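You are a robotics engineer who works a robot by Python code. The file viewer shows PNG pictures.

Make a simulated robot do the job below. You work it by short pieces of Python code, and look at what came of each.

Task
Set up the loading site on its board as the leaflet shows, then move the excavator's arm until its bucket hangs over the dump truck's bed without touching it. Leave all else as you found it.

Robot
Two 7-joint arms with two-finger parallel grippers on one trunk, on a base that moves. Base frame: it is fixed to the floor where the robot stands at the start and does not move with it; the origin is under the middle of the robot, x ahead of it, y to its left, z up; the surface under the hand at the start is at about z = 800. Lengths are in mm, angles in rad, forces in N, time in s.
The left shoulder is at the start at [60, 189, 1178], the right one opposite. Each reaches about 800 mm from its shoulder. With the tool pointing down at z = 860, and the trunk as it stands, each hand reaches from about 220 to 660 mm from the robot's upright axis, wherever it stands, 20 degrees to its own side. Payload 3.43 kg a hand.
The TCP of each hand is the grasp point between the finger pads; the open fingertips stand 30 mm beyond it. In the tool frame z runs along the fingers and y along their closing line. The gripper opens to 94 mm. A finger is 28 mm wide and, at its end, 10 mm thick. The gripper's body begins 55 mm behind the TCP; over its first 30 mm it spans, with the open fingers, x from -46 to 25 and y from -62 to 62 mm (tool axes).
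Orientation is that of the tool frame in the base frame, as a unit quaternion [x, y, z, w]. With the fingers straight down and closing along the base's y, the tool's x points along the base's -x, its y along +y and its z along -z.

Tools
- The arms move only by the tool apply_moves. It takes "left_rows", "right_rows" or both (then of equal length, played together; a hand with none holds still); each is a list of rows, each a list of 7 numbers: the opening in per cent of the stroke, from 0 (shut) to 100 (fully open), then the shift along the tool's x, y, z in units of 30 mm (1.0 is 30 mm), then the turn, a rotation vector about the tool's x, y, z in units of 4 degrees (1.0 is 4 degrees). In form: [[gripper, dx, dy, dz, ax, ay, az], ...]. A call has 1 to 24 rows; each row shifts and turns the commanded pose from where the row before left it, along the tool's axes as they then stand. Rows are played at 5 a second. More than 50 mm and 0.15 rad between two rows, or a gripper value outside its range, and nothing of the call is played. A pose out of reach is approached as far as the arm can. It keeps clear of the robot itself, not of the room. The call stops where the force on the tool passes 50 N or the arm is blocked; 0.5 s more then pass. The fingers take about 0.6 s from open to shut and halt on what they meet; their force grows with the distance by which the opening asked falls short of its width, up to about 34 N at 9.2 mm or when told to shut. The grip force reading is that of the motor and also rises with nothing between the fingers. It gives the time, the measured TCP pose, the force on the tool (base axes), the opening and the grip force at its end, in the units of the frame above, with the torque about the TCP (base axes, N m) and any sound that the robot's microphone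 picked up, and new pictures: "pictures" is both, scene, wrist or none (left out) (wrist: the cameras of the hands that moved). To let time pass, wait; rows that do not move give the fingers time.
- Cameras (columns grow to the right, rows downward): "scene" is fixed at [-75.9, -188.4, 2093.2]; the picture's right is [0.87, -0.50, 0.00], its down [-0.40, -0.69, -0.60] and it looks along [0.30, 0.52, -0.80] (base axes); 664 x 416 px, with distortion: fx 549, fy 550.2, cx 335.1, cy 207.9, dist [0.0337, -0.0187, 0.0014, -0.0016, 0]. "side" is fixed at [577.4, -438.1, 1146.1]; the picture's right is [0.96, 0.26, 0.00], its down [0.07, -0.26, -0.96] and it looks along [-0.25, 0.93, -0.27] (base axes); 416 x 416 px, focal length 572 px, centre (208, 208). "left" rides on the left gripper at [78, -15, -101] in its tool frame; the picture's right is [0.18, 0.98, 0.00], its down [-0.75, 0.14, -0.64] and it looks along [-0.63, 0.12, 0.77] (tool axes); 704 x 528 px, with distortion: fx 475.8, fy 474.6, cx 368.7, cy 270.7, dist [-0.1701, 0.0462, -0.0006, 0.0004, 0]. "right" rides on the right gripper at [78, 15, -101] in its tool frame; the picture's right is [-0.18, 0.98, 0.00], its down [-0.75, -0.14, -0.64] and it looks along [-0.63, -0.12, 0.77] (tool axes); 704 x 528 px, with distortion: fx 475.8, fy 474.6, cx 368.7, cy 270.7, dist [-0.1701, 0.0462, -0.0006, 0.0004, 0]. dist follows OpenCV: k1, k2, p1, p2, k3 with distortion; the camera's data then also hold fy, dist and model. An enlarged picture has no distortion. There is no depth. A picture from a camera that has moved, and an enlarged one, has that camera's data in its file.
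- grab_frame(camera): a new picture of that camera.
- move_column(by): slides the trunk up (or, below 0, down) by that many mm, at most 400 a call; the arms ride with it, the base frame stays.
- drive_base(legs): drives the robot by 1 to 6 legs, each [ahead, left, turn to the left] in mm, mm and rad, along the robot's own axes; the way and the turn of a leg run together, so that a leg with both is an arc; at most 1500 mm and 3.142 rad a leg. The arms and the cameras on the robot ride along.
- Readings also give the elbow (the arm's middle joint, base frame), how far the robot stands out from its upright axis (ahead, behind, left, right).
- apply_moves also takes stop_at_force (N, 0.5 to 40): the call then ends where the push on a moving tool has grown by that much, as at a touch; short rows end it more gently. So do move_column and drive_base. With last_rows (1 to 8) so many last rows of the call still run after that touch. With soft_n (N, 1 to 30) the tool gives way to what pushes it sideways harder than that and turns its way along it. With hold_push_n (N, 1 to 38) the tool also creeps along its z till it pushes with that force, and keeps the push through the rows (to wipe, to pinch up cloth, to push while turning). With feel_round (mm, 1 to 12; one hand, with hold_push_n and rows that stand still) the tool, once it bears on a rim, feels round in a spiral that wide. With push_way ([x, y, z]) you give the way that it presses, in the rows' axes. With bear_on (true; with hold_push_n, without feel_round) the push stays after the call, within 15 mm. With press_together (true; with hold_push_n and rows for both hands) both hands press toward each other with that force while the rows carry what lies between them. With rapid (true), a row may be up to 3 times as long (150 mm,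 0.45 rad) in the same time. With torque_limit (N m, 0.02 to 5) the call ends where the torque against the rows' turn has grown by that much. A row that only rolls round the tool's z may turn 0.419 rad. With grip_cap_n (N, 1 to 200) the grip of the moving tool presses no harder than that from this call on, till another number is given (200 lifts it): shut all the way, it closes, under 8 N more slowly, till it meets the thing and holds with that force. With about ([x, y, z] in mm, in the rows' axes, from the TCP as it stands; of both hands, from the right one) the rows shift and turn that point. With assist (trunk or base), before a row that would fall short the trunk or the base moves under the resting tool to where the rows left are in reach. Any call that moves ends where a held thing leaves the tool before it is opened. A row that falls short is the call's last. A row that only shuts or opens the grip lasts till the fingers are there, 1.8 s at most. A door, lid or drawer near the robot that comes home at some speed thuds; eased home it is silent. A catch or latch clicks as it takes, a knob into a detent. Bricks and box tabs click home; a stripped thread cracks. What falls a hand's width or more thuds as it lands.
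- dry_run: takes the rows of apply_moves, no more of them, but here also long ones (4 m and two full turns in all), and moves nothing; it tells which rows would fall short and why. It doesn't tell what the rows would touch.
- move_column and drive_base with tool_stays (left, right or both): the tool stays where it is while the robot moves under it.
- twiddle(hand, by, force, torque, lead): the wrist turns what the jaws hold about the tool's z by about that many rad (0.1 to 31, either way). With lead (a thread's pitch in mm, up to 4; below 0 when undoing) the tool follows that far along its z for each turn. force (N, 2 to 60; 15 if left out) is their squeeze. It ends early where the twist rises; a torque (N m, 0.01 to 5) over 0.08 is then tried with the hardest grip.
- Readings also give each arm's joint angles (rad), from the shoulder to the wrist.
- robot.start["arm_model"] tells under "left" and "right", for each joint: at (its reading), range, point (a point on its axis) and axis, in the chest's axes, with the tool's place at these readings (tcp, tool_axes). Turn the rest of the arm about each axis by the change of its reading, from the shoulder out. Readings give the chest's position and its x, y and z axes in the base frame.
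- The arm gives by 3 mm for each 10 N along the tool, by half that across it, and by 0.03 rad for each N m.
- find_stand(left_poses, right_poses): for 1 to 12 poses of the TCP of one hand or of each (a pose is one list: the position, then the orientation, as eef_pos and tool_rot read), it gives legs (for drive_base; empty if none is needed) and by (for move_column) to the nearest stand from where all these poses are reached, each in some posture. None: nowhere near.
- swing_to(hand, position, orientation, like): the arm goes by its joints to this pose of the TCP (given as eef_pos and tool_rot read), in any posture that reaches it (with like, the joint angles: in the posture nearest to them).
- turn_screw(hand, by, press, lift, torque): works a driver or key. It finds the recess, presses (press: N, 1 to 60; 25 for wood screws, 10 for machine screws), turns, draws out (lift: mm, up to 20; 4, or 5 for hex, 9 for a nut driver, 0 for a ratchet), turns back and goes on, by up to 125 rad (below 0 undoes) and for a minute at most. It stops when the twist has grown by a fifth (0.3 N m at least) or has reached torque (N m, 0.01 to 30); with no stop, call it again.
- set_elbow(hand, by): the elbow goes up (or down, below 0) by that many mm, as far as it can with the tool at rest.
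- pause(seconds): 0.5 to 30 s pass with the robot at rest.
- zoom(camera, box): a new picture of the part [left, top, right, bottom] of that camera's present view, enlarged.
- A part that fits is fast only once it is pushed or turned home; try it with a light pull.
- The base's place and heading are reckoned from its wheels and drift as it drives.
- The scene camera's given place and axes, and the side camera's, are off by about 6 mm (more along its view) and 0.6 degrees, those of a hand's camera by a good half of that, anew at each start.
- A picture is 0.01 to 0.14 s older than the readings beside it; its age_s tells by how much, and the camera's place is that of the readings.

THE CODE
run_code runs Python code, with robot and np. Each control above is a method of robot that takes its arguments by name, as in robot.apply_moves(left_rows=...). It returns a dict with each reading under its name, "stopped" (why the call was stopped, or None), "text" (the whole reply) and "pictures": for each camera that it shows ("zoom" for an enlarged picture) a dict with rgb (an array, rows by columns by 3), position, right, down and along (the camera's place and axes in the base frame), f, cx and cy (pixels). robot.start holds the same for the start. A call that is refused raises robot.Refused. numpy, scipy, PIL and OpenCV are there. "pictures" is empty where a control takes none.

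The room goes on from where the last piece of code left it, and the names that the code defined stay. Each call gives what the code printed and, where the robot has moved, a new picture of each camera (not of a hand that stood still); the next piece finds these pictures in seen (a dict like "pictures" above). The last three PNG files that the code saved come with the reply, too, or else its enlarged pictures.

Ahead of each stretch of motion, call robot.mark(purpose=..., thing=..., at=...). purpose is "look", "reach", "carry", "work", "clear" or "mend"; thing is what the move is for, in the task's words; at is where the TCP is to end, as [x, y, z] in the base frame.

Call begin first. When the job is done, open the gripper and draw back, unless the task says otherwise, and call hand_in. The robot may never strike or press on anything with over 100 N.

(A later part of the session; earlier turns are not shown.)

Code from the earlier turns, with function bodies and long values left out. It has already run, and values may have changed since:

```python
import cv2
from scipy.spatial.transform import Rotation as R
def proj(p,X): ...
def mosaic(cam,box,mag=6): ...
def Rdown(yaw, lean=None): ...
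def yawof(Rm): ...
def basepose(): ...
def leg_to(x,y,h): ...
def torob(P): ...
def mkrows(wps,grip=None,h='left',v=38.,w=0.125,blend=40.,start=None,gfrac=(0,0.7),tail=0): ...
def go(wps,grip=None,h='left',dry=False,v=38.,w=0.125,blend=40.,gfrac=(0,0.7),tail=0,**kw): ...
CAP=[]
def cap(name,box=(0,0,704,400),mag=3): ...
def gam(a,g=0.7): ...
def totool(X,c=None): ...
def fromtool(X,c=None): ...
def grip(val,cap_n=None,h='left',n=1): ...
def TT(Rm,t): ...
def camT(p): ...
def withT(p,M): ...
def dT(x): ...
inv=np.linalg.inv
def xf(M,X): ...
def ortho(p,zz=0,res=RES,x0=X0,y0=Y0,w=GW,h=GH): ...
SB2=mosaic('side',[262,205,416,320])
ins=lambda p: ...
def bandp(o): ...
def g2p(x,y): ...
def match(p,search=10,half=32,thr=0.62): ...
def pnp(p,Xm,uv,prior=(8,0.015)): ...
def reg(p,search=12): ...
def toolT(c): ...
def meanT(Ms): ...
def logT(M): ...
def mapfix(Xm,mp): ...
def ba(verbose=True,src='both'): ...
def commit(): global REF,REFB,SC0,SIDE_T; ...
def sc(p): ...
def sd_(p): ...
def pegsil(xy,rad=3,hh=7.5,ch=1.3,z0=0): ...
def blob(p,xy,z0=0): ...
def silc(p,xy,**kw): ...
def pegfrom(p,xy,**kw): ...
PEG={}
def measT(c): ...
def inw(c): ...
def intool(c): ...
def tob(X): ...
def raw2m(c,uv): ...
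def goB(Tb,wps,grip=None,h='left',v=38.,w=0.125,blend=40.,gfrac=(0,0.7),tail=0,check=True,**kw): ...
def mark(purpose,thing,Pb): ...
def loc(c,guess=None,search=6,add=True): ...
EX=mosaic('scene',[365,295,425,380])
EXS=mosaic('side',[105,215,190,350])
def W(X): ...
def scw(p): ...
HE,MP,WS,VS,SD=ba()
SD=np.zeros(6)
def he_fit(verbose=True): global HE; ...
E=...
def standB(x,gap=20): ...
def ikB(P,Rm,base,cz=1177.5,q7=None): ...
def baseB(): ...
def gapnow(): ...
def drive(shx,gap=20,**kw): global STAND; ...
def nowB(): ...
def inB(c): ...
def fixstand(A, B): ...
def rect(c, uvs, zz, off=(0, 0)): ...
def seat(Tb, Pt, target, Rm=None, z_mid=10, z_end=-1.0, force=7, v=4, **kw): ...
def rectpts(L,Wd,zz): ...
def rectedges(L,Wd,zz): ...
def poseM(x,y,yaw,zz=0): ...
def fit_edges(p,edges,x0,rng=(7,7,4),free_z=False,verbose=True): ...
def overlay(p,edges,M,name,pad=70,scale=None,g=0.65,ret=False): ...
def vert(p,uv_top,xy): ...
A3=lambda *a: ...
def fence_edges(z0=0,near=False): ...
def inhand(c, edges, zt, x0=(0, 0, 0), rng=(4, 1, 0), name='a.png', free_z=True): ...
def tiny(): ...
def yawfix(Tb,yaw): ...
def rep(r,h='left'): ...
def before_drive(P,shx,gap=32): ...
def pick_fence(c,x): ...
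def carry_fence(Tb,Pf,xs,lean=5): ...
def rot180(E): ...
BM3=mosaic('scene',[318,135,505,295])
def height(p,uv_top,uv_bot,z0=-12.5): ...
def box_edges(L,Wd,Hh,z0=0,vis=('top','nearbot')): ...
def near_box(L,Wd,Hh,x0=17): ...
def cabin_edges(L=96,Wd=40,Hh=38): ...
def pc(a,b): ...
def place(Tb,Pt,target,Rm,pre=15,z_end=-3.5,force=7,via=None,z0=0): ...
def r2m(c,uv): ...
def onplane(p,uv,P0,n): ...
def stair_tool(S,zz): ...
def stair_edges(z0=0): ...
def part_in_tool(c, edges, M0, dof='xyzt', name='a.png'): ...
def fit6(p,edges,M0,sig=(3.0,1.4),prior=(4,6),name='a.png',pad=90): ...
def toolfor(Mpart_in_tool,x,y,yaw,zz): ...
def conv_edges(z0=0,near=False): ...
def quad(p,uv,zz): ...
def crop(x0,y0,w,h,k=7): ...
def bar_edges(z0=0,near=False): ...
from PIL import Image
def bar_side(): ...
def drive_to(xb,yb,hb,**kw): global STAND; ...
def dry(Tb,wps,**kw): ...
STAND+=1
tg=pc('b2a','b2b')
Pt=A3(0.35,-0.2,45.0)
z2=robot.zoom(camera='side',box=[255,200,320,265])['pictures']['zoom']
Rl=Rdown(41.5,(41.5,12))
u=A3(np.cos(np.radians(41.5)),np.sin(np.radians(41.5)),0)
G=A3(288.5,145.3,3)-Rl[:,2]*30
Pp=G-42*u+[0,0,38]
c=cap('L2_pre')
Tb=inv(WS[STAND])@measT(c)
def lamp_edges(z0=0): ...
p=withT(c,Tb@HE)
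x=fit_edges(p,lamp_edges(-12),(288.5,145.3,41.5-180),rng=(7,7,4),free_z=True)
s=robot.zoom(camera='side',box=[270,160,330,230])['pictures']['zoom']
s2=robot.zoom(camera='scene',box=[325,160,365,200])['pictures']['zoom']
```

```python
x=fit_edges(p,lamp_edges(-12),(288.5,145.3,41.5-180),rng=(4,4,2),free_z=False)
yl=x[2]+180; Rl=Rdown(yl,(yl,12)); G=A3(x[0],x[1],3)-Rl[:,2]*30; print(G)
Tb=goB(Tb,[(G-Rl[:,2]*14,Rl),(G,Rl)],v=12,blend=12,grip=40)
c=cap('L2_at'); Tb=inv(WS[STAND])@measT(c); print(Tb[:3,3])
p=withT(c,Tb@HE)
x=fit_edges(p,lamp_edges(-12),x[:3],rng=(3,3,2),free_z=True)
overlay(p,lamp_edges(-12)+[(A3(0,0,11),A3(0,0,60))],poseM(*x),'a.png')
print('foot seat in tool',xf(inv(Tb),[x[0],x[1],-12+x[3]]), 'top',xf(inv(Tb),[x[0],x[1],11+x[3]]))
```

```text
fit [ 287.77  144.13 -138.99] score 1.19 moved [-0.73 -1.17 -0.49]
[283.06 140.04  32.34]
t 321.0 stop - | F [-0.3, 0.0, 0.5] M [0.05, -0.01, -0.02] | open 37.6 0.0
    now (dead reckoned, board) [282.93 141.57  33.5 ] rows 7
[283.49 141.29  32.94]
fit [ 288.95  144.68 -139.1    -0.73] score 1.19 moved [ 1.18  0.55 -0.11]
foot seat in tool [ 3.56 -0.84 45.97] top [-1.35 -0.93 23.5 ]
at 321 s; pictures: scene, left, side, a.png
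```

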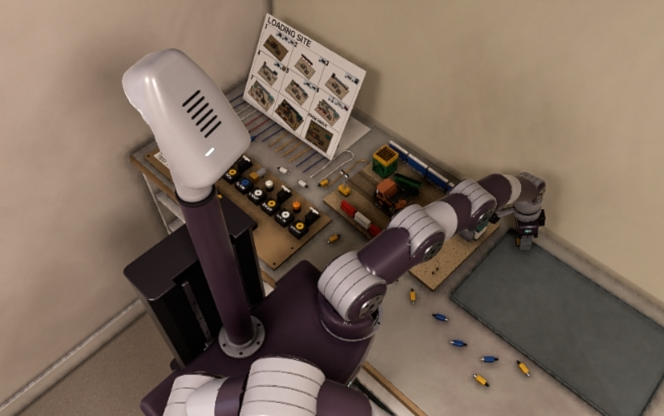

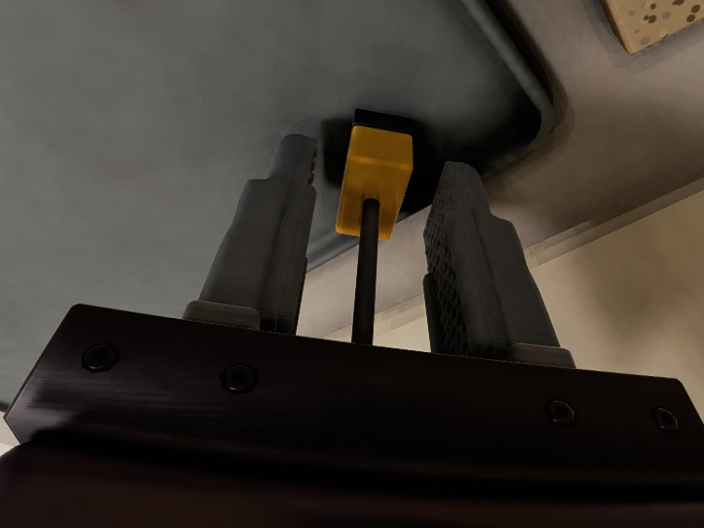

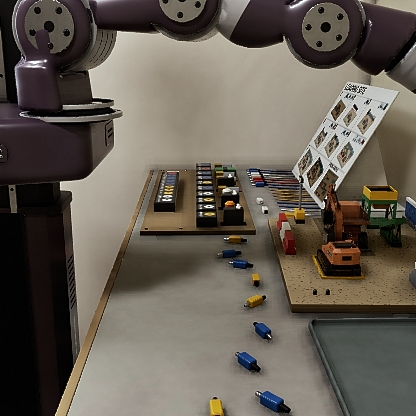

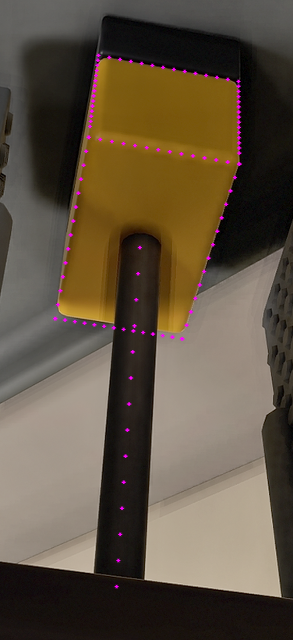

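```python
grip(0,16)
c=cap('L2_held'); Tb=inv(WS[STAND])@measT(c); print(Tb[:3,3],Tb[:3,2])
print([(i,k['name']) for i,k in enumerate(CAP)][-24:]); print({k:v for k,v in PEG.items() if k.startswith('l')})
def lamp_e2(z0=0):
    return [(A3(-15.5,-8,23+z0),A3(-15.5,-4,23+z0)),(A3(-15.5,4,23+z0),A3(-15.5,8,23+z0)),(A3(16,-8,z0+7),A3(16,8,z0+7)),(A3(16,-8,z0),A3(16,8,z0)),(A3(16,-9,z0+8),A3(16,-9,z0+21)),(A3(16,9,z0+8),A3(16,9,z0+21))]
p=withT(c,Tb@HE)
x=fit_edges(p,lamp_edges(-12),x[:3],rng=(2,2,2),free_z=False)
overlay(p,lamp_edges(-12)+[(A3(0,0,11),A3(0,0,60))],poseM(*x),'a.png')
print('foot seat in tool',xf(inv(Tb),[x[0],x[1],-12]))
```

```text
t 323.2 stop - | F [0.7, 0.7, 1.1] M [-0.02, -0.07, 0.01] | open 17.0 16.1
[283.6  141.62  33.14] [ 0.16  0.13 -0.98]
[(63, 'down'), (64, 'LA_pre'), (65, 'grip'), (66, 'over'), (67, 'down'), (68, 'B1_pre'), (69, 'B1_held'), (70, 'over'), (71, 'down'), (72, 'down'), (73, 'B2_pre'), (74, 'B2_held'), (75, 'over'), (76, 'over'), (77, 'over'), (78, 'down'), (79, 'B3_pre'), (80, 'B3_held'), (81, 'over'), (82, 'over'), (83, 'down'), (84, 'L2_pre'), (85, 'L2_at'), (86, 'L2_held')]
{'lRa': array([178.58, -94.45]), 'lRb': array([ 178.63, -112.42]), 'lLa': array([-190.21,  -87.9 ]), 'lLb': array([-172.26,  -88.  ])}
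fit [ 287.58  144.99 -137.48] score 0.94 moved [-1.37  0.31  1.62]
foot seat in tool [ 4.37  0.14 45.23]
at 323 s; pictures: scene, left, side, a.png
```

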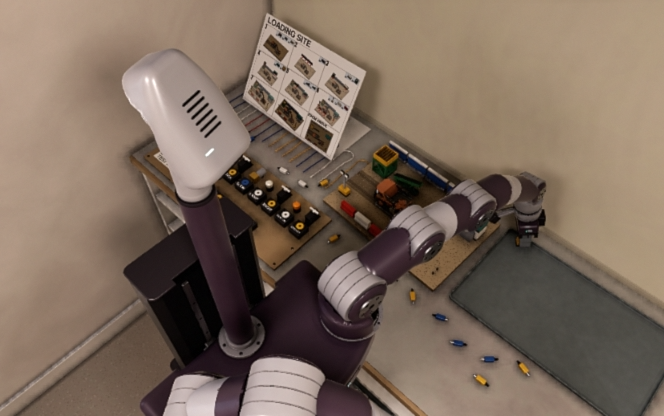

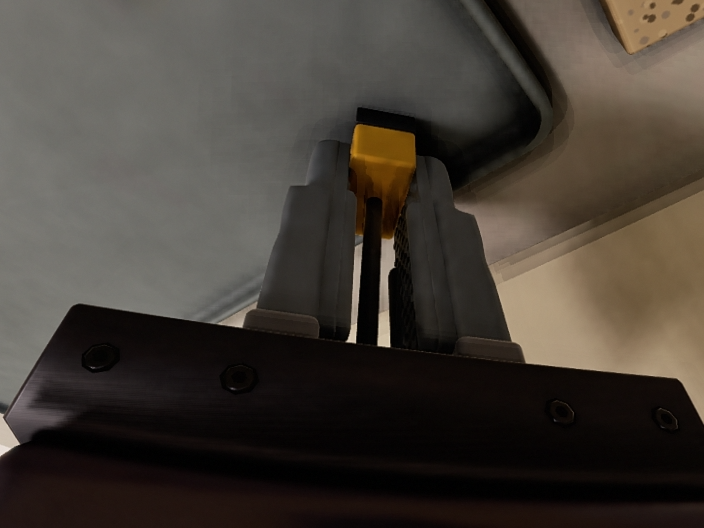

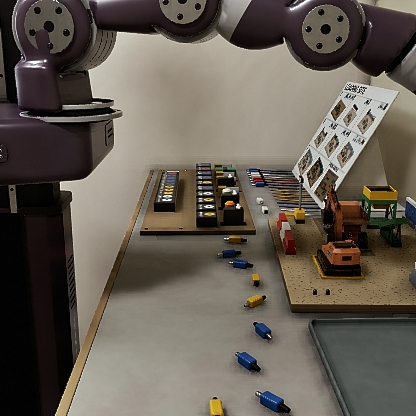

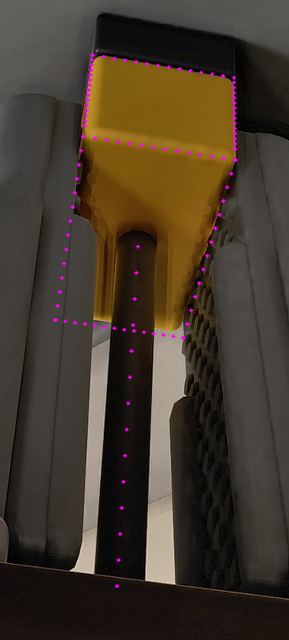

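```python
k=CAP[67]; Tk=k['Tb']; pk=withT(k,Tk@HE); print(yawof(Tk[:3,:3]),Tk[:3,3])
def lamp_e3(z0=0,far=-15.2,near=16):
    return [(A3(far,-6.5,23+z0),A3(far,-4,23+z0)),(A3(far,4,23+z0),A3(far,6.5,23+z0)),(A3(near,-7,z0+7),A3(near,7,z0+7)),(A3(near,-7,z0),A3(near,7,z0)),(A3(near,-9,z0+1),A3(near,-9,z0+21)),(A3(near,9,z0+1),A3(near,9,z0+21))]
ck=pc('lLa','lLb')
overlay(pk,lamp_e3(0)+[(A3(0,0,23),A3(0,0,60))]+rectedges(32,18,23),poseM(ck[0],ck[1],yawof(Tk[:3,:3])-180),'a.png')
xk=fit_edges(pk,lamp_edges(0),(ck[0],ck[1],yawof(Tk[:3,:3])-180),rng=(2,1,0),free_z=False)
overlay(p,lamp_e3(-12)+[(A3(0,0,11),A3(0,0,48))],poseM(x[0],x[1],yawof(Tb[:3,:3])-180),'b.png')
```

```text
179.792653707828 [-182.4   -88.28   45.39]
fit [-182.01  -87.78   -0.05] score 0.9 moved [-0.77  0.17  0.16]
at 323 s; pictures: a.png, b.png
```

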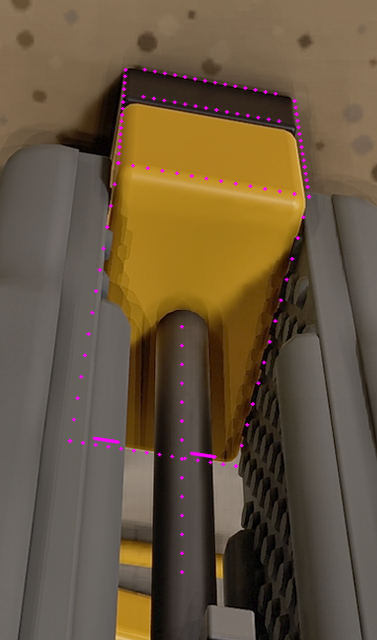

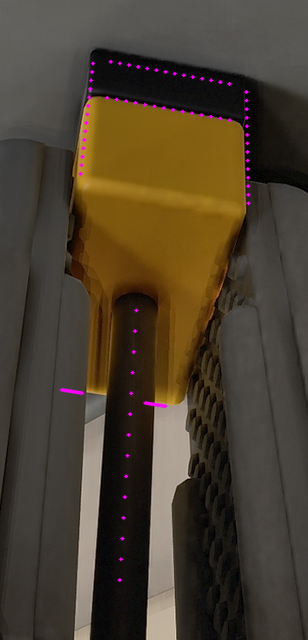

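```python
def lamp_e4(z0=0,far=-15.4,zy=8.6):
    return [(A3(far,-5.5,23+z0),A3(far,-3.5,23+z0)),(A3(far,3.5,23+z0),A3(far,5.5,23+z0)),(A3(16,-7,z0+zy),A3(16,7,z0+zy)),(A3(16,-7,z0),A3(16,7,z0)),(A3(15.6,-9,z0+1),A3(15.6,-9,z0+19)),(A3(15.6,9,z0+1),A3(15.6,9,z0+19))]
xk=fit_edges(pk,lamp_e4(0),(ck[0],ck[1],yawof(Tk[:3,:3])-180),rng=(1,0,0),free_z=True)
overlay(pk,lamp_e4(0),poseM(*xk),'a.png')
x2=fit_edges(p,lamp_e4(-12),(x[0],x[1],yawof(Tb[:3,:3])-180),rng=(2,2,0),free_z=True)
overlay(p,lamp_e4(-12),poseM(*x2),'b.png')
print('seat in tool',xf(inv(Tb),[x2[0],x2[1],-12+x2[3]]), 'ref',xf(inv(Tk),[xk[0],xk[1],xk[3]]), xf(inv(Tk),[ck[0],ck[1],0]))
```

```text
fit [-181.09  -87.66    0.06    0.61] score 1.2 moved [0.15 0.29 0.27]
fit [ 286.81  143.73 -138.75    0.34] score 1.11 moved [-0.77 -1.26  0.17]
seat in tool [ 5.68 -0.31 44.6 ] ref [ 1.38 -0.62 44.79] [ 1.23 -0.33 45.39]
at 323 s; pictures: a.png, b.png
```

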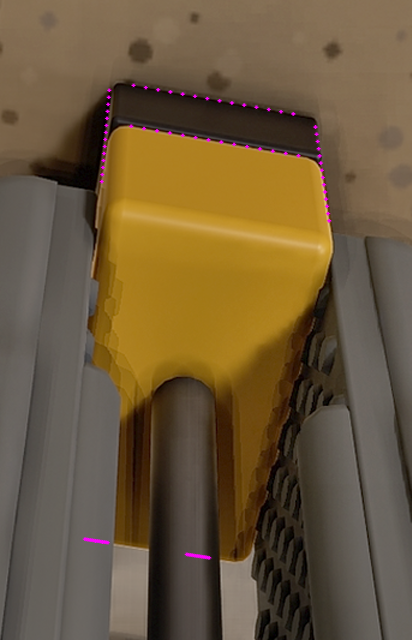

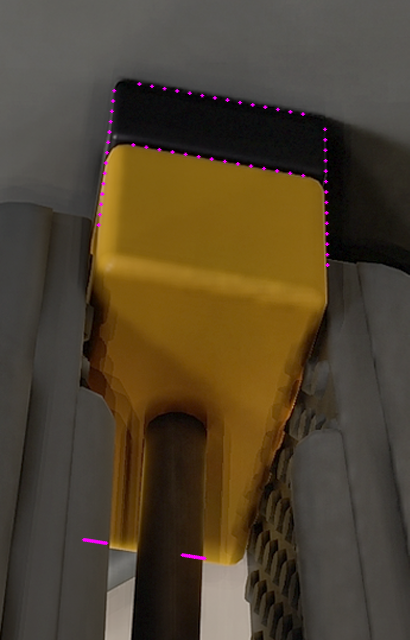

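```python
Pt=A3(5.4,-0.15,45.1); tg=pc('lRa','lRb')
Rm=R.from_euler('z',90-(x2[2]+180),degrees=True).as_matrix()@Tb[:3,:3]
mark('carry','second lamp',A3(tg[0],tg[1],0)-Rm@Pt)
Tb=place(Tb,Pt,tg,Rm,pre=16,force=9,via=[(A3(278,134,66),None),(A3(250,-10,80),Rm),(A3(186,-104,76),Rm)])
z2=robot.zoom(camera='side',box=[285,245,360,320])['pictures']['zoom']
Image.fromarray(z2['rgb']).save('b.png')
```

```text
t 327.3 stop - | F [-0.1, 0.2, -1.0] M [-0.02, 0.02, -0.02] | open 17.0 16.3
    now (dead reckoned, board) [ 177.81 -108.4    60.54] rows 15
loc over 48 0.84 tool [ 177.61 -108.73   60.36] yaw 89.69 z-ax [0.003, 0.219, -0.976] | guess off [0.39 0.42 0.23]
seat over [ 177.88 -104.13   15.18]
t 329.1 stop - | F [-1.8, -0.3, 7.8] M [0.09, -0.08, -0.02] | open 17.0 16.9
    now (dead reckoned, board) [ 178.63 -106.45   45.37] rows 7
loc down 39 0.55 tool [ 178.5  -106.04   44.45] yaw 89.7 z-ax [0.001, 0.21, -0.978] | guess off [ 0.54  0.1  -0.74]
seat [ 178.66 -101.83   -0.78]
at 329 s; pictures: scene, left, side, b.png
```

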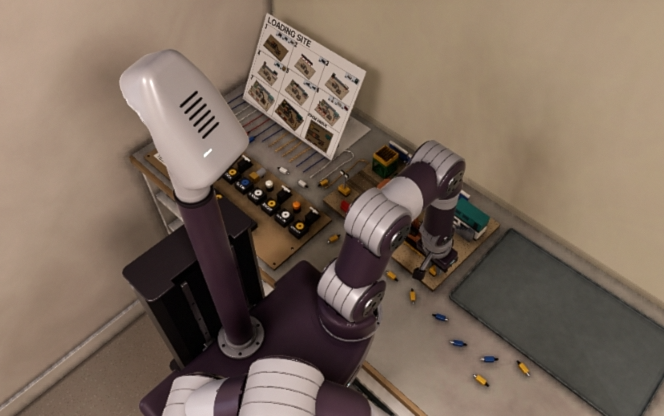

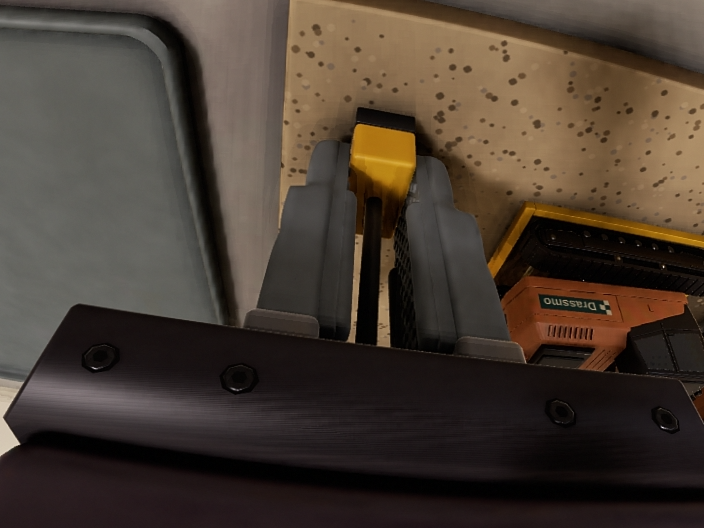

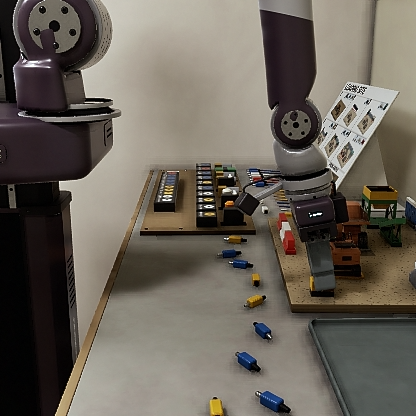

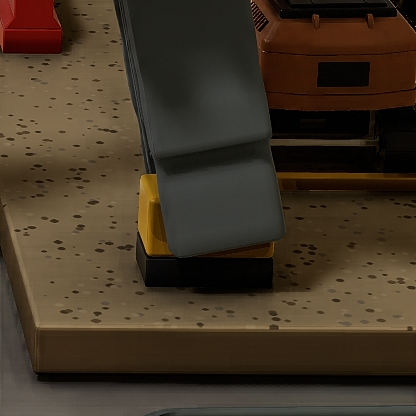

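```python
mark('clear','second lamp',[178,-150,100])
grip(42)
for nm,cam,box in [('a.png','scene',[238,72,298,122]),('b.png','scene',[268,92,342,162]),('c.png','side',[305,175,385,290])]:
    Image.fromarray(robot.zoom(camera=cam,box=box)['pictures']['zoom']['rgb']).save(nm)
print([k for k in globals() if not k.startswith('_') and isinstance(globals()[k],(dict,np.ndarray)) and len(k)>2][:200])
```

```text
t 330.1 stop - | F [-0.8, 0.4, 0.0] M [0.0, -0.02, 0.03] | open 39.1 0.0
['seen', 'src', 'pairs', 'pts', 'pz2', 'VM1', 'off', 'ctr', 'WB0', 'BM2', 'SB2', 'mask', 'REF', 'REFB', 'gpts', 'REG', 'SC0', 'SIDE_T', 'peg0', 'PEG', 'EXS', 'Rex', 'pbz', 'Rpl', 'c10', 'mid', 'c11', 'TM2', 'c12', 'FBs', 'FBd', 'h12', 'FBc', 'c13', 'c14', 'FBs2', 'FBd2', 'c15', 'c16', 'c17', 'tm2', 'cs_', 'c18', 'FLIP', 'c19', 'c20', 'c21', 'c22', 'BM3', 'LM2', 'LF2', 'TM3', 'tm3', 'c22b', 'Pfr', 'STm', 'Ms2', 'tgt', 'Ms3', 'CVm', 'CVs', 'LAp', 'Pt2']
at 330 s; pictures: scene, left, side, a.png, b.png, c.png
```

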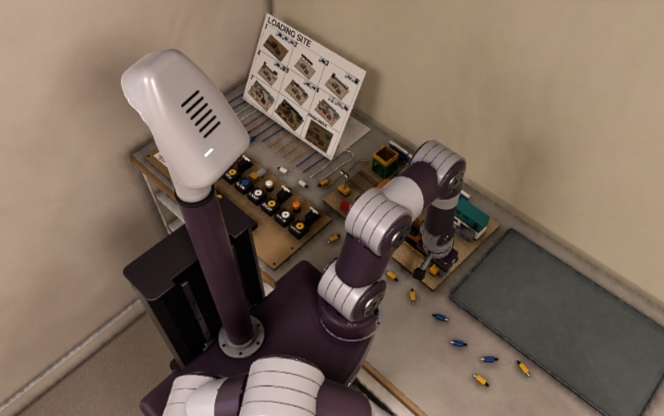

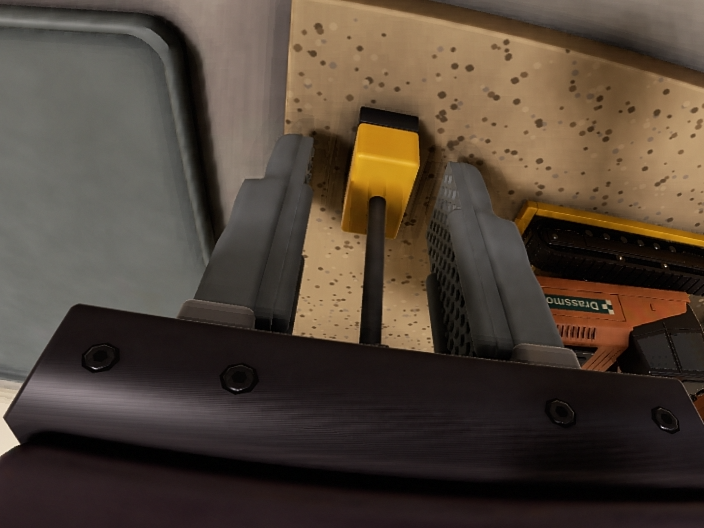

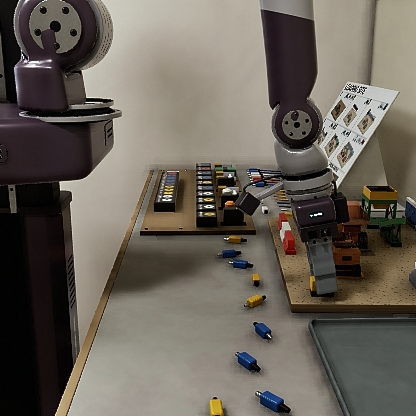

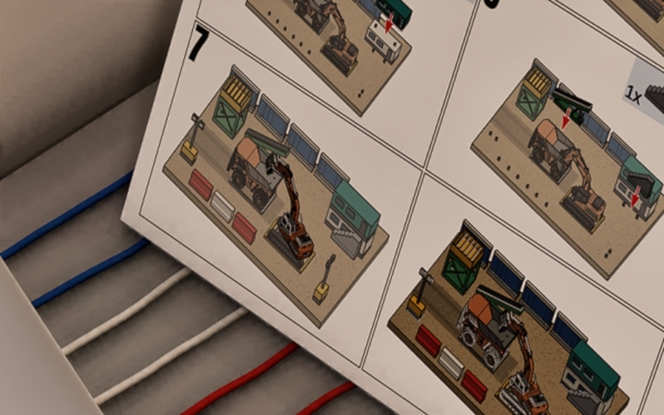

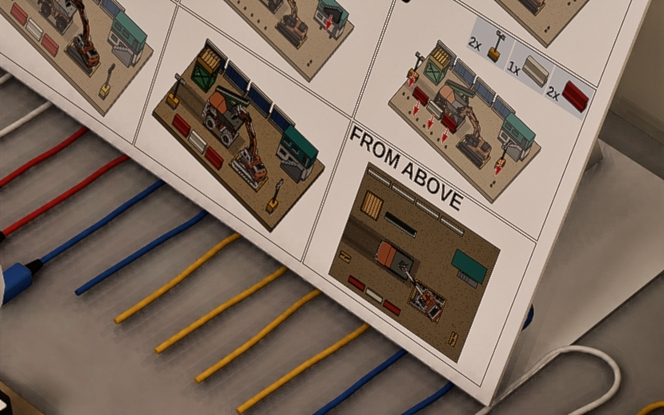

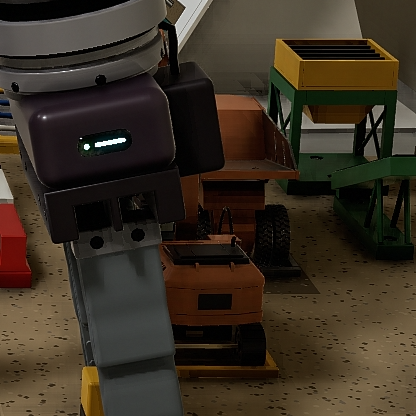

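```python
from PIL import ImageDraw
sel=[]
for i,k in enumerate(CAP):
    Tk=k.get('Tb'); 
    if Tk is None: Tk=inv(WS[k['stand']])@measT(k)
    pk=withT(k,Tk@HE); pts=np.array([[0,-65,90],[50,-63,70]]); uv=proj(pk,pts); dep=(pts-np.array(pk['position']))@np.array(pk['along'])
    H,W=k['rgb'].shape[:2]
    if (dep>0).all() and ((uv[:,0]>0)&(uv[:,0]<W)&(uv[:,1]>0)&(uv[:,1]<H*0.85)).any(): sel.append(i)
print([(i,CAP[i]['name']) for i in range(0,22)]); print(sel)
ids=sorted(set(sel+list(range(0,12))))[:20]
sheet=Image.new('RGB',(4*422,5*240))
for j,i in enumerate(ids):
    im=Image.fromarray(CAP[i]['rgb']).resize((422,240)); ImageDraw.Draw(im).text((5,5),str(i)+' '+CAP[i]['name'],fill=(255,255,0)); sheet.paste(im,((j%4)*422,(j//4)*240))
sheet.save('a.png')
```

```text
[(0, 'start1'), (1, 'truck_pre'), (2, 'truck_at'), (3, 'truck_grip'), (4, 'truck_lift'), (5, 'truck_over'), (6, 'truck_down'), (7, 'exc_pre'), (8, 'exc_at'), (9, 'exc_grip'), (10, 'exc_over'), (11, 'exc_down'), (12, 'stand2'), (13, 'FB_pre'), (14, 'FB_grip'), (15, 'FB_over'), (16, 'FB_down'), (17, 'FB_home'), (18, 'FA_pre'), (19, 'FA_grip'), (20, 'FA_over'), (21, 'FA_down')]
[5, 10]
at 330 s; pictures: a.png
```

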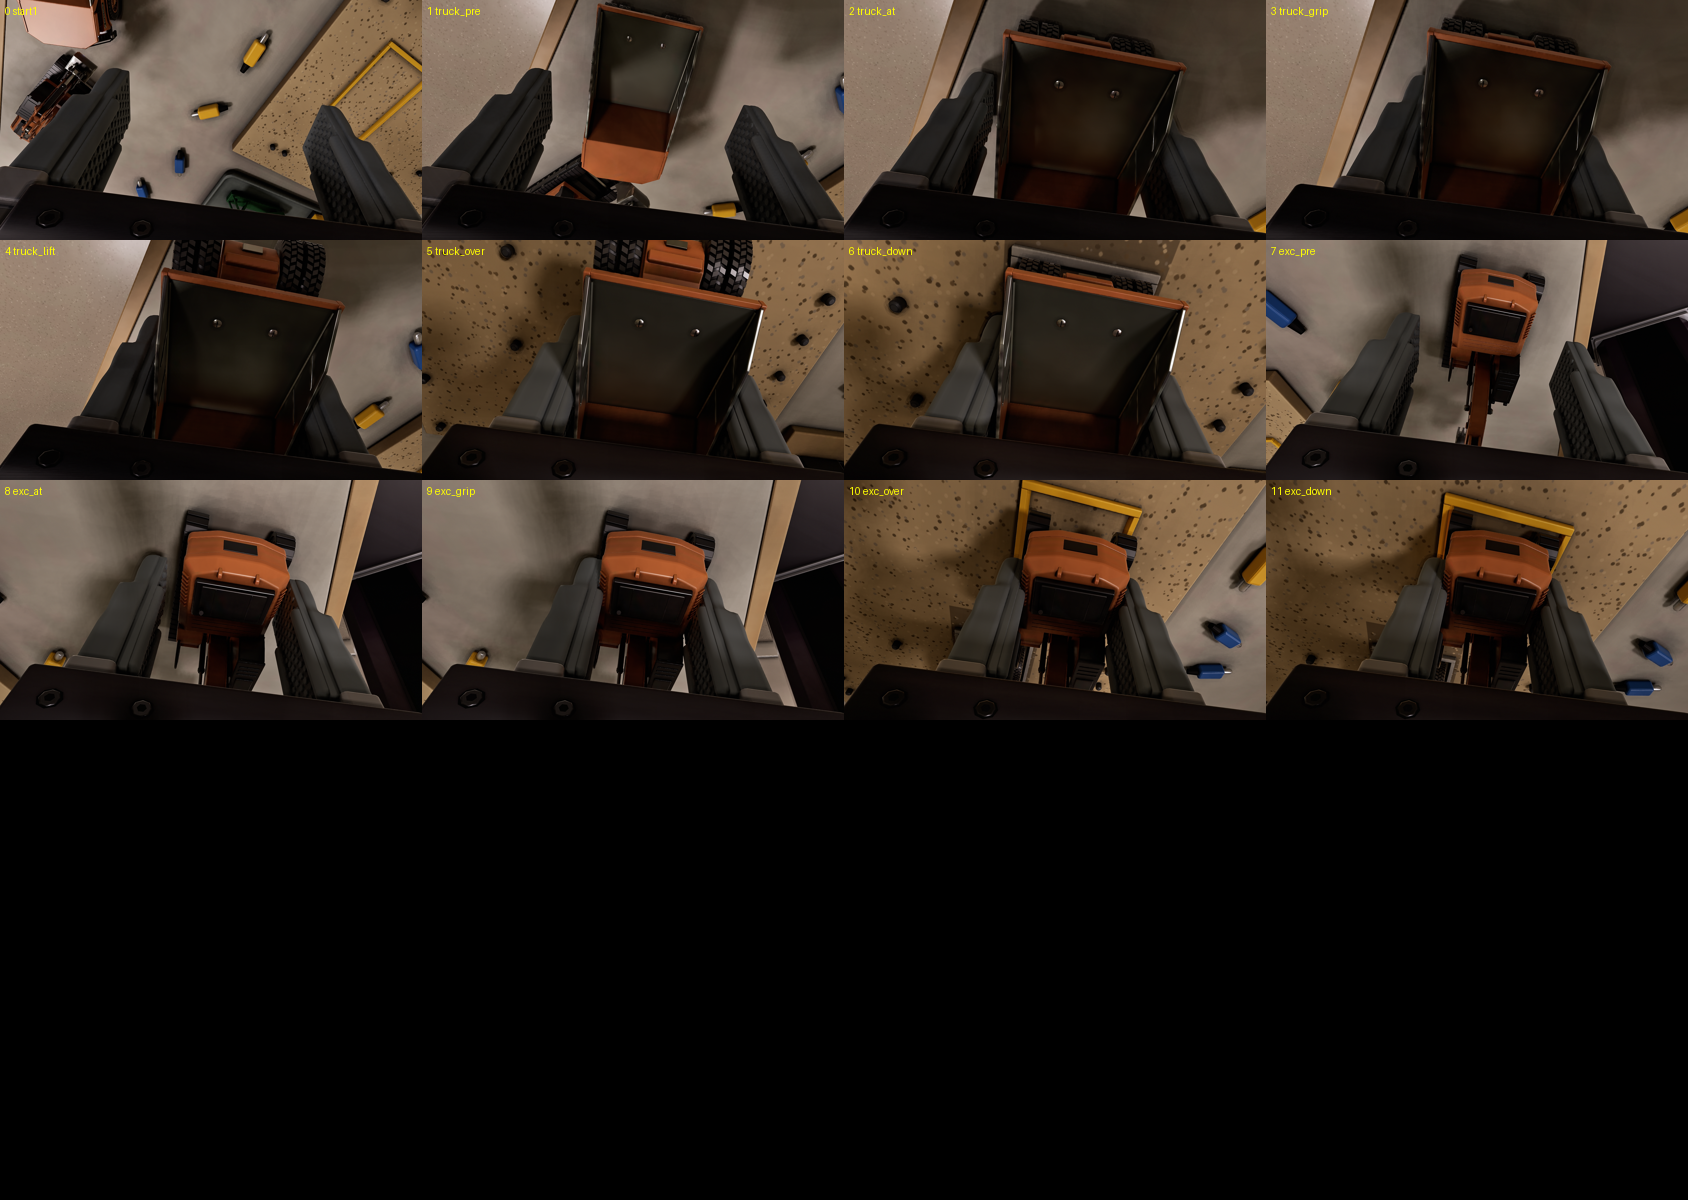

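```python
AX=A3(75,-61.4,0)
def planeview(p,hd=183.3,off=0,r=(-50,135),zr=(0,150),k=6,name='a.png',grid=True,ax=AX):
    u=A3(np.cos(np.radians(hd)),np.sin(np.radians(hd)),0); n=A3(-u[1],u[0],0)   # n: excavator's left
    rr,zz=np.meshgrid(np.arange(r[1],r[0],-1/k),np.arange(zr[1],zr[0],-1/k))
    X=ax+rr[...,None]*u+off*n+zz[...,None]*A3(0,0,1); uv=proj(p,X.reshape(-1,3)).reshape(rr.shape+(2,)).astype(np.float32)
    im=cv2.remap(p['rgb'],uv[...,0],uv[...,1],cv2.INTER_CUBIC); im=(255*(im/255.)**0.65).astype(np.uint8)
    I=Image.fromarray(im); d=ImageDraw.Draw(I)
    if grid:
        for a in range(int(np.ceil(r[0]/10))*10,r[1],10):
            d.text(((r[1]-a)*k-6,2),str(a),fill=(255,255,0))
            for b in range(int(np.ceil(zr[0]/10))*10,zr[1],10): xx,yy=(r[1]-a)*k,(zr[1]-b)*k; d.ellipse([xx-1,yy-1,xx+1,yy+1],fill=(0,255,255))
        for b in range(int(np.ceil(zr[0]/10))*10,zr[1],10): d.text((2,(zr[1]-b)*k-5),str(b),fill=(255,255,0))
    if name: I.save(name)
    return I
planeview(sc(BM3),off=5)
Image.fromarray(gam(BM3['rgb']) if False else BM3['rgb']).save('b.png')
Image.fromarray(np.hstack([np.array(Image.fromarray(EX['rgb']).resize((572,810))),EXS['rgb']])).save('c.png')
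```

```text
at 330 s; pictures: a.png, b.png, c.png
```

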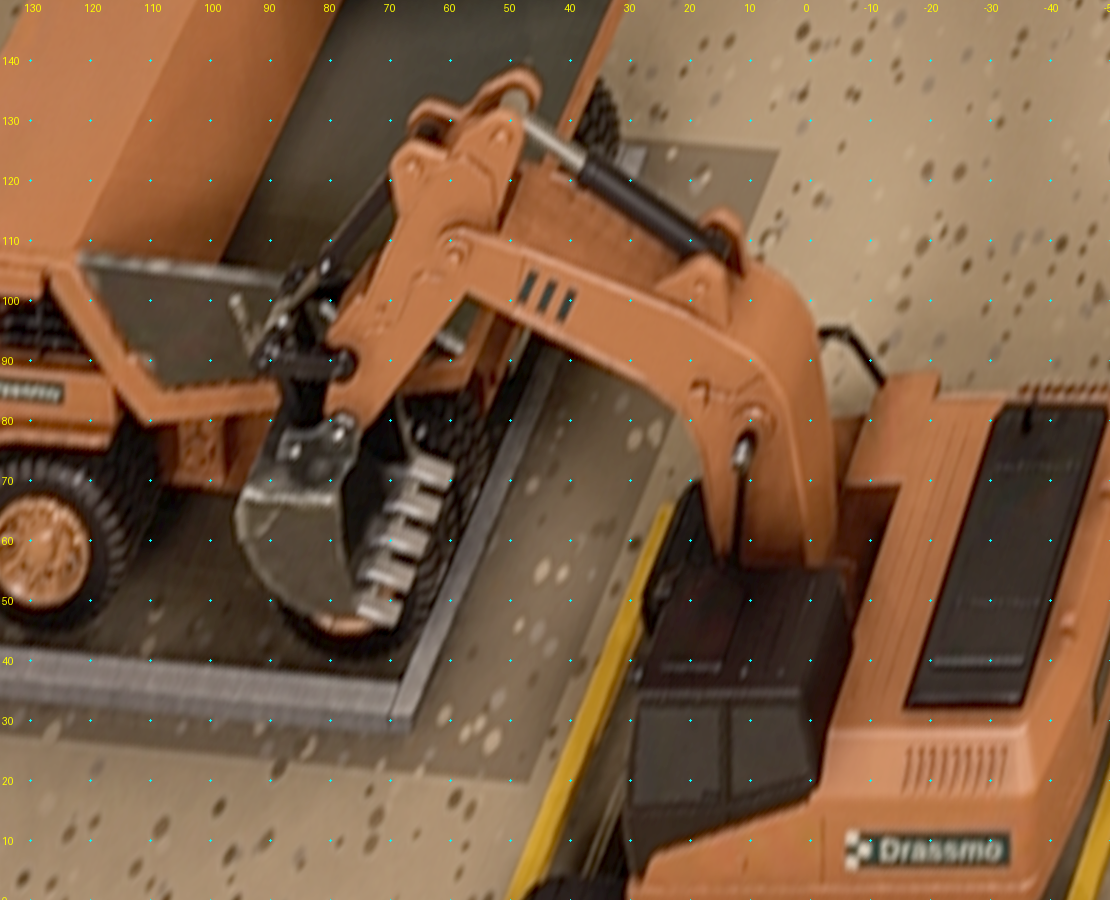

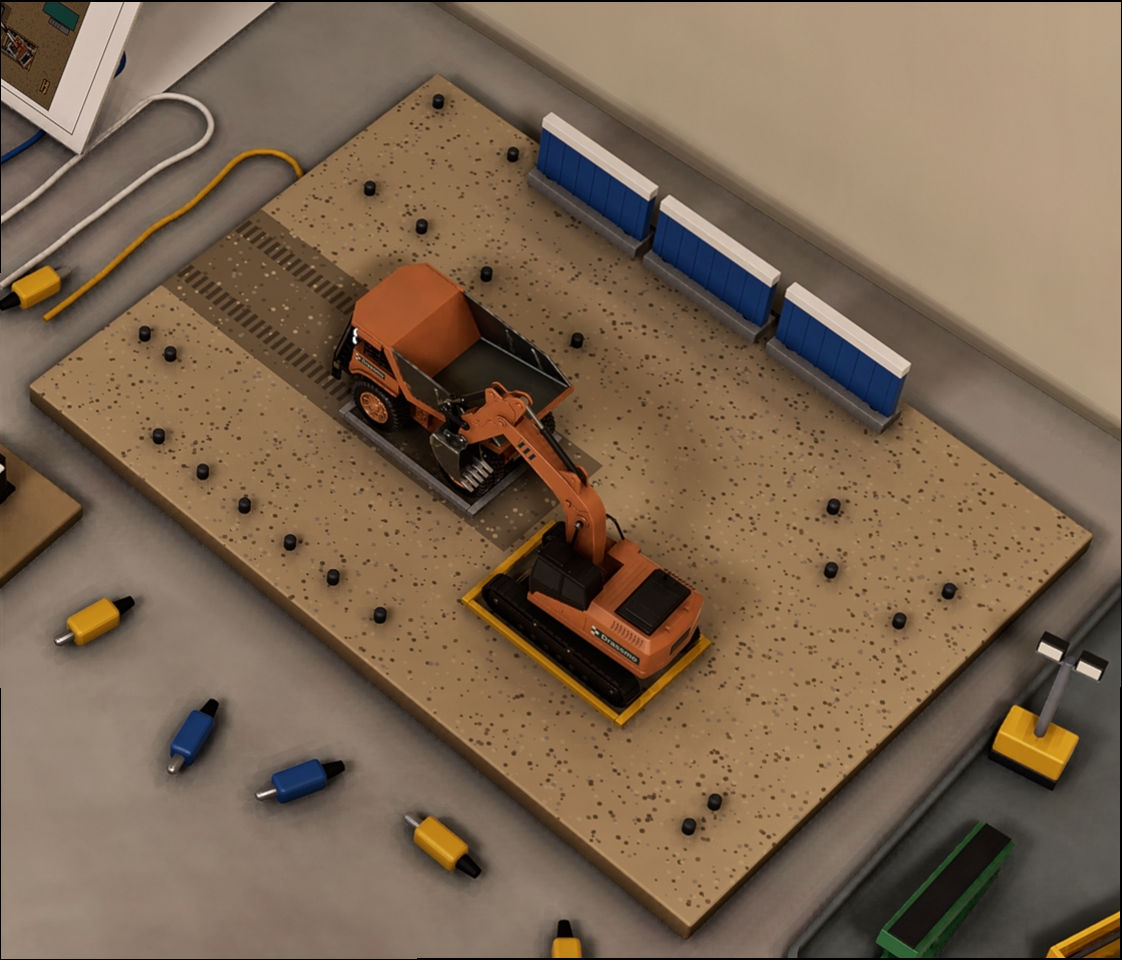

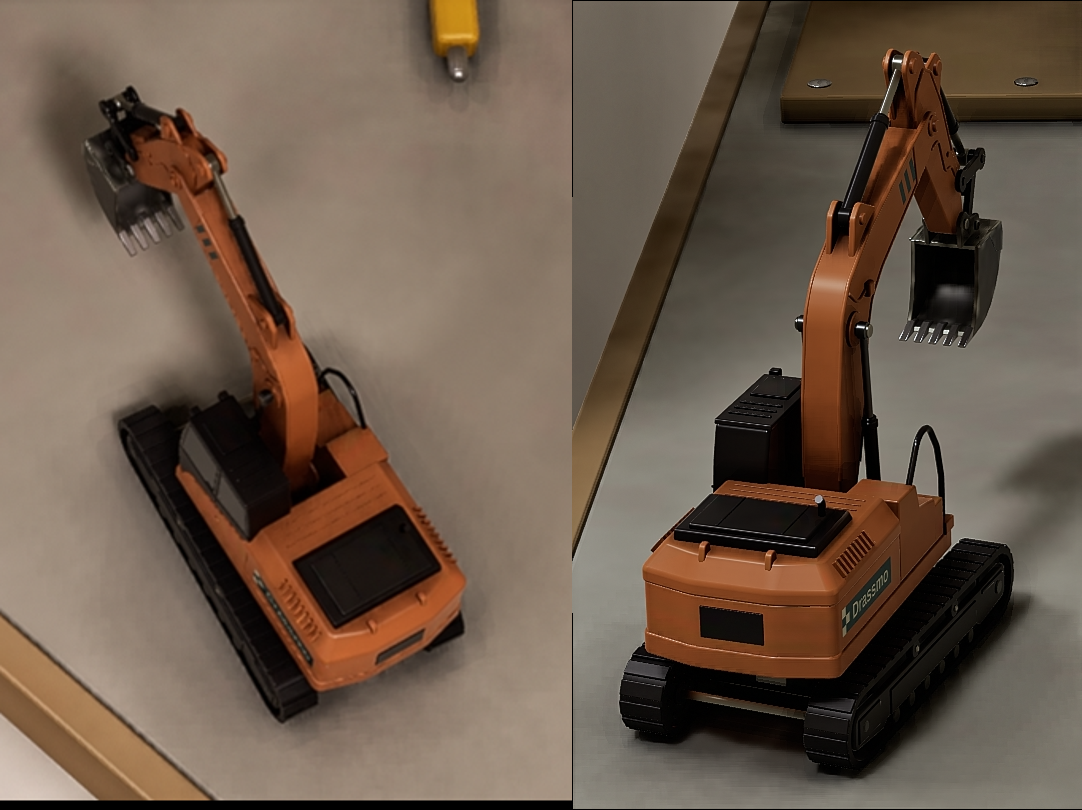

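```python
pS_=sd_(SB2); pB=sc(BM3)
def cropshow(p,X,half,k,name,marks=None):
    uv=proj(p,np.array([X]))[0] if np.ndim(proj(p,np.array([X])))==2 else proj(p,np.array([X]))
    l,t=int(uv[0]-half[0]),int(uv[1]-half[1]); l=max(l,0); t=max(t,0)
    im=p['rgb'][t:t+2*half[1],l:l+2*half[0]]; im=(255*(im/255.)**0.65).astype(np.uint8)
    I=Image.fromarray(im).resize((im.shape[1]*k,im.shape[0]*k),Image.BICUBIC); d=ImageDraw.Draw(I)
    if marks is not None:
        for q in np.atleast_2d(proj(p,np.array(marks))): xx,yy=(q[0]-l+.5)*k,(q[1]-t+.5)*k; d.ellipse([xx-2,yy-2,xx+2,yy+2],fill=(0,255,255))
    if name: I.save(name)
    return l,t,k
print(cropshow(pS_,[20,-64,85],(110,180),3,'a.png'))
print(cropshow(pB,[20,-64,90],(110,110),5,'b.png'))
```

```text
(308, 0, 3)
(401, 334, 5)
at 330 s; pictures: a.png, b.png
```

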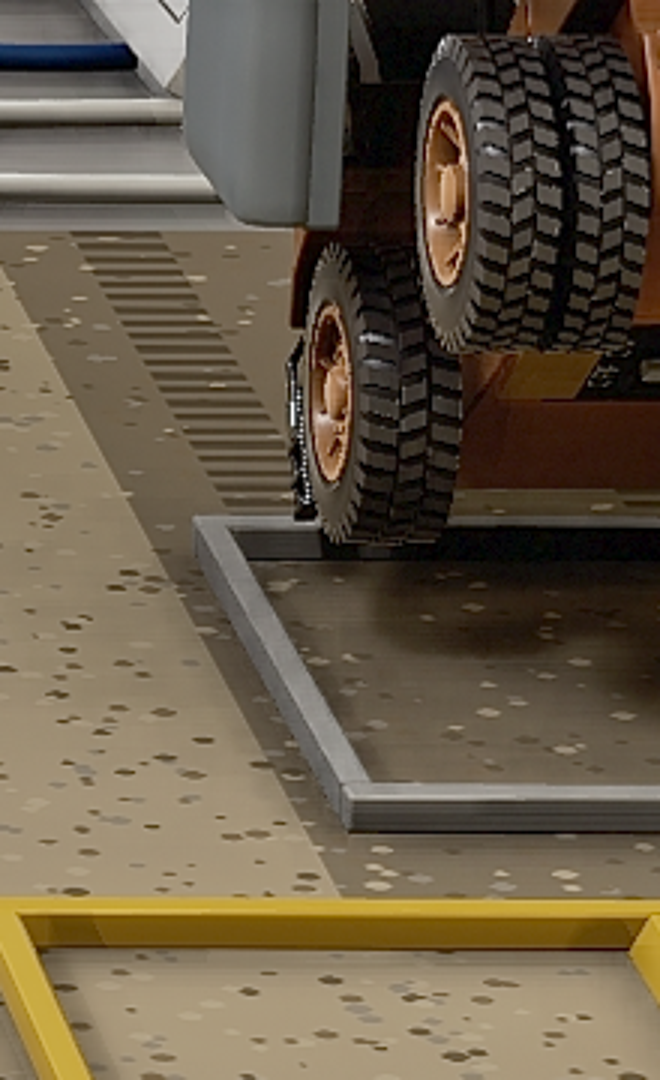

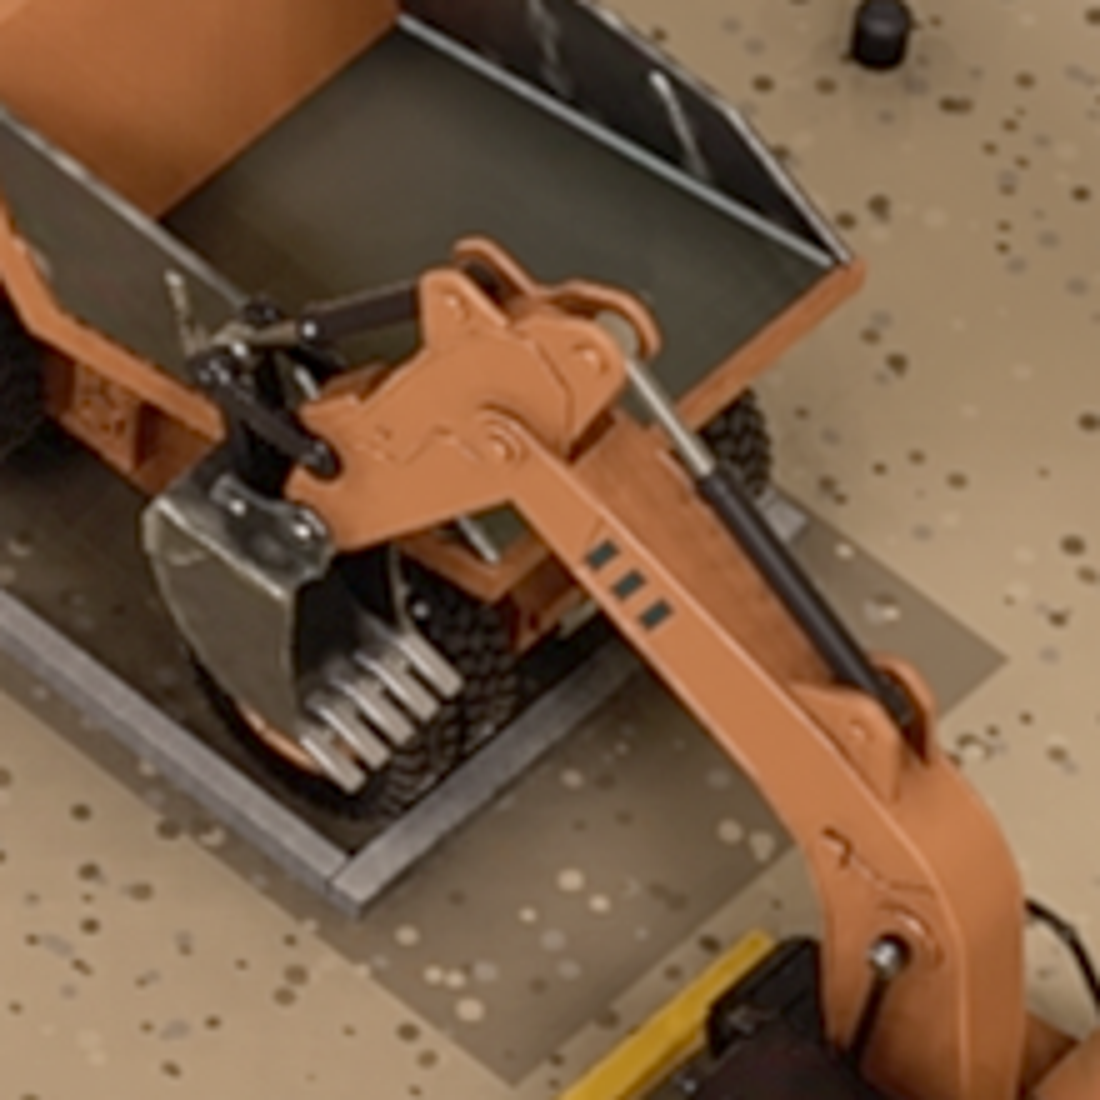

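```python
Tb=loc(cap('L2_open'),add=False)
Rs=Rdown(183.3,(3.3,24)); Pp=A3(-20,-66,170)
print(ikB(Pp,Rs,baseB()))
mark('clear','second lamp',[178,-160,110])
Tb=goB(Tb,[(Tb[:3,3]-Tb[:3,2]*22,None),(A3(172,-170,112),None)],v=26,blend=14)
mark('reach',"excavator's arm",Pp)
Tb=goB(Tb,[(A3(60,-140,170),Rdown(150,(30,16))),(Pp,Rs)],grip=50,v=36,w=0.13,blend=30)
c=cap('X_pre',box=(0,0,704,420)); T2=loc(c,search=8)
SD=mosaic('side',[290,170,410,300]); SCn=mosaic('scene',[335,150,505,290])
Image.fromarray(c['rgb']).resize((1408,840)).save('a.png'); Image.fromarray((255*(SD['rgb']/255.)**0.7).astype(np.uint8)).save('b.png'); Image.fromarray(SCn['rgb']).save('c.png')
```

```text
loc L2_open 47 0.55 tool [ 179.06 -105.53   44.7 ] yaw 89.62 z-ax [0.002, 0.205, -0.979] | guess off [ 1.21  0.71 -0.04]
(array([ 2.19,  0.98, -0.21,  1.69,  0.42,  0.95,  0.68]), np.float64(4.452364166858989), np.float64(0.020792827909262894))
t 331.7 stop - | F [0.0, -0.3, 0.2] M [0.01, 0.03, -0.03] | open 39.1 0.0
    now (dead reckoned, board) [ 173.68 -171.09  110.43] rows 6
left hand would fall short: row 11, 12, 13, 14, 15, 16 (row 11: joint 3, 7 at its end (1 is at the shoulder); short by 22.0 mm and 0.122 rad; another posture of the arm reaches the last pose; with assist the robot looks for a place from which the rows are in reach)
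Traceback (most recent call last):
  File "code145", line 7, in <module>
    Tb=goB(Tb,[(A3(60,-140,170),Rdown(150,(30,16))),(Pp,Rs)],grip=50,v=36,w=0.13,blend=30)
  File "code36", line 6, in goB
    if 'fall short' in d['text']: print(d['text']); raise RuntimeError('would fall short')
                                                    ^^^^^^^^^^^^^^^^^^^^^^^^^^^^^^^^^^^^^^
RuntimeError: would fall short
at 332 s; pictures: scene, left, side, 1716_zoom.png, 1717_zoom.png, 1718_zoom.png
```

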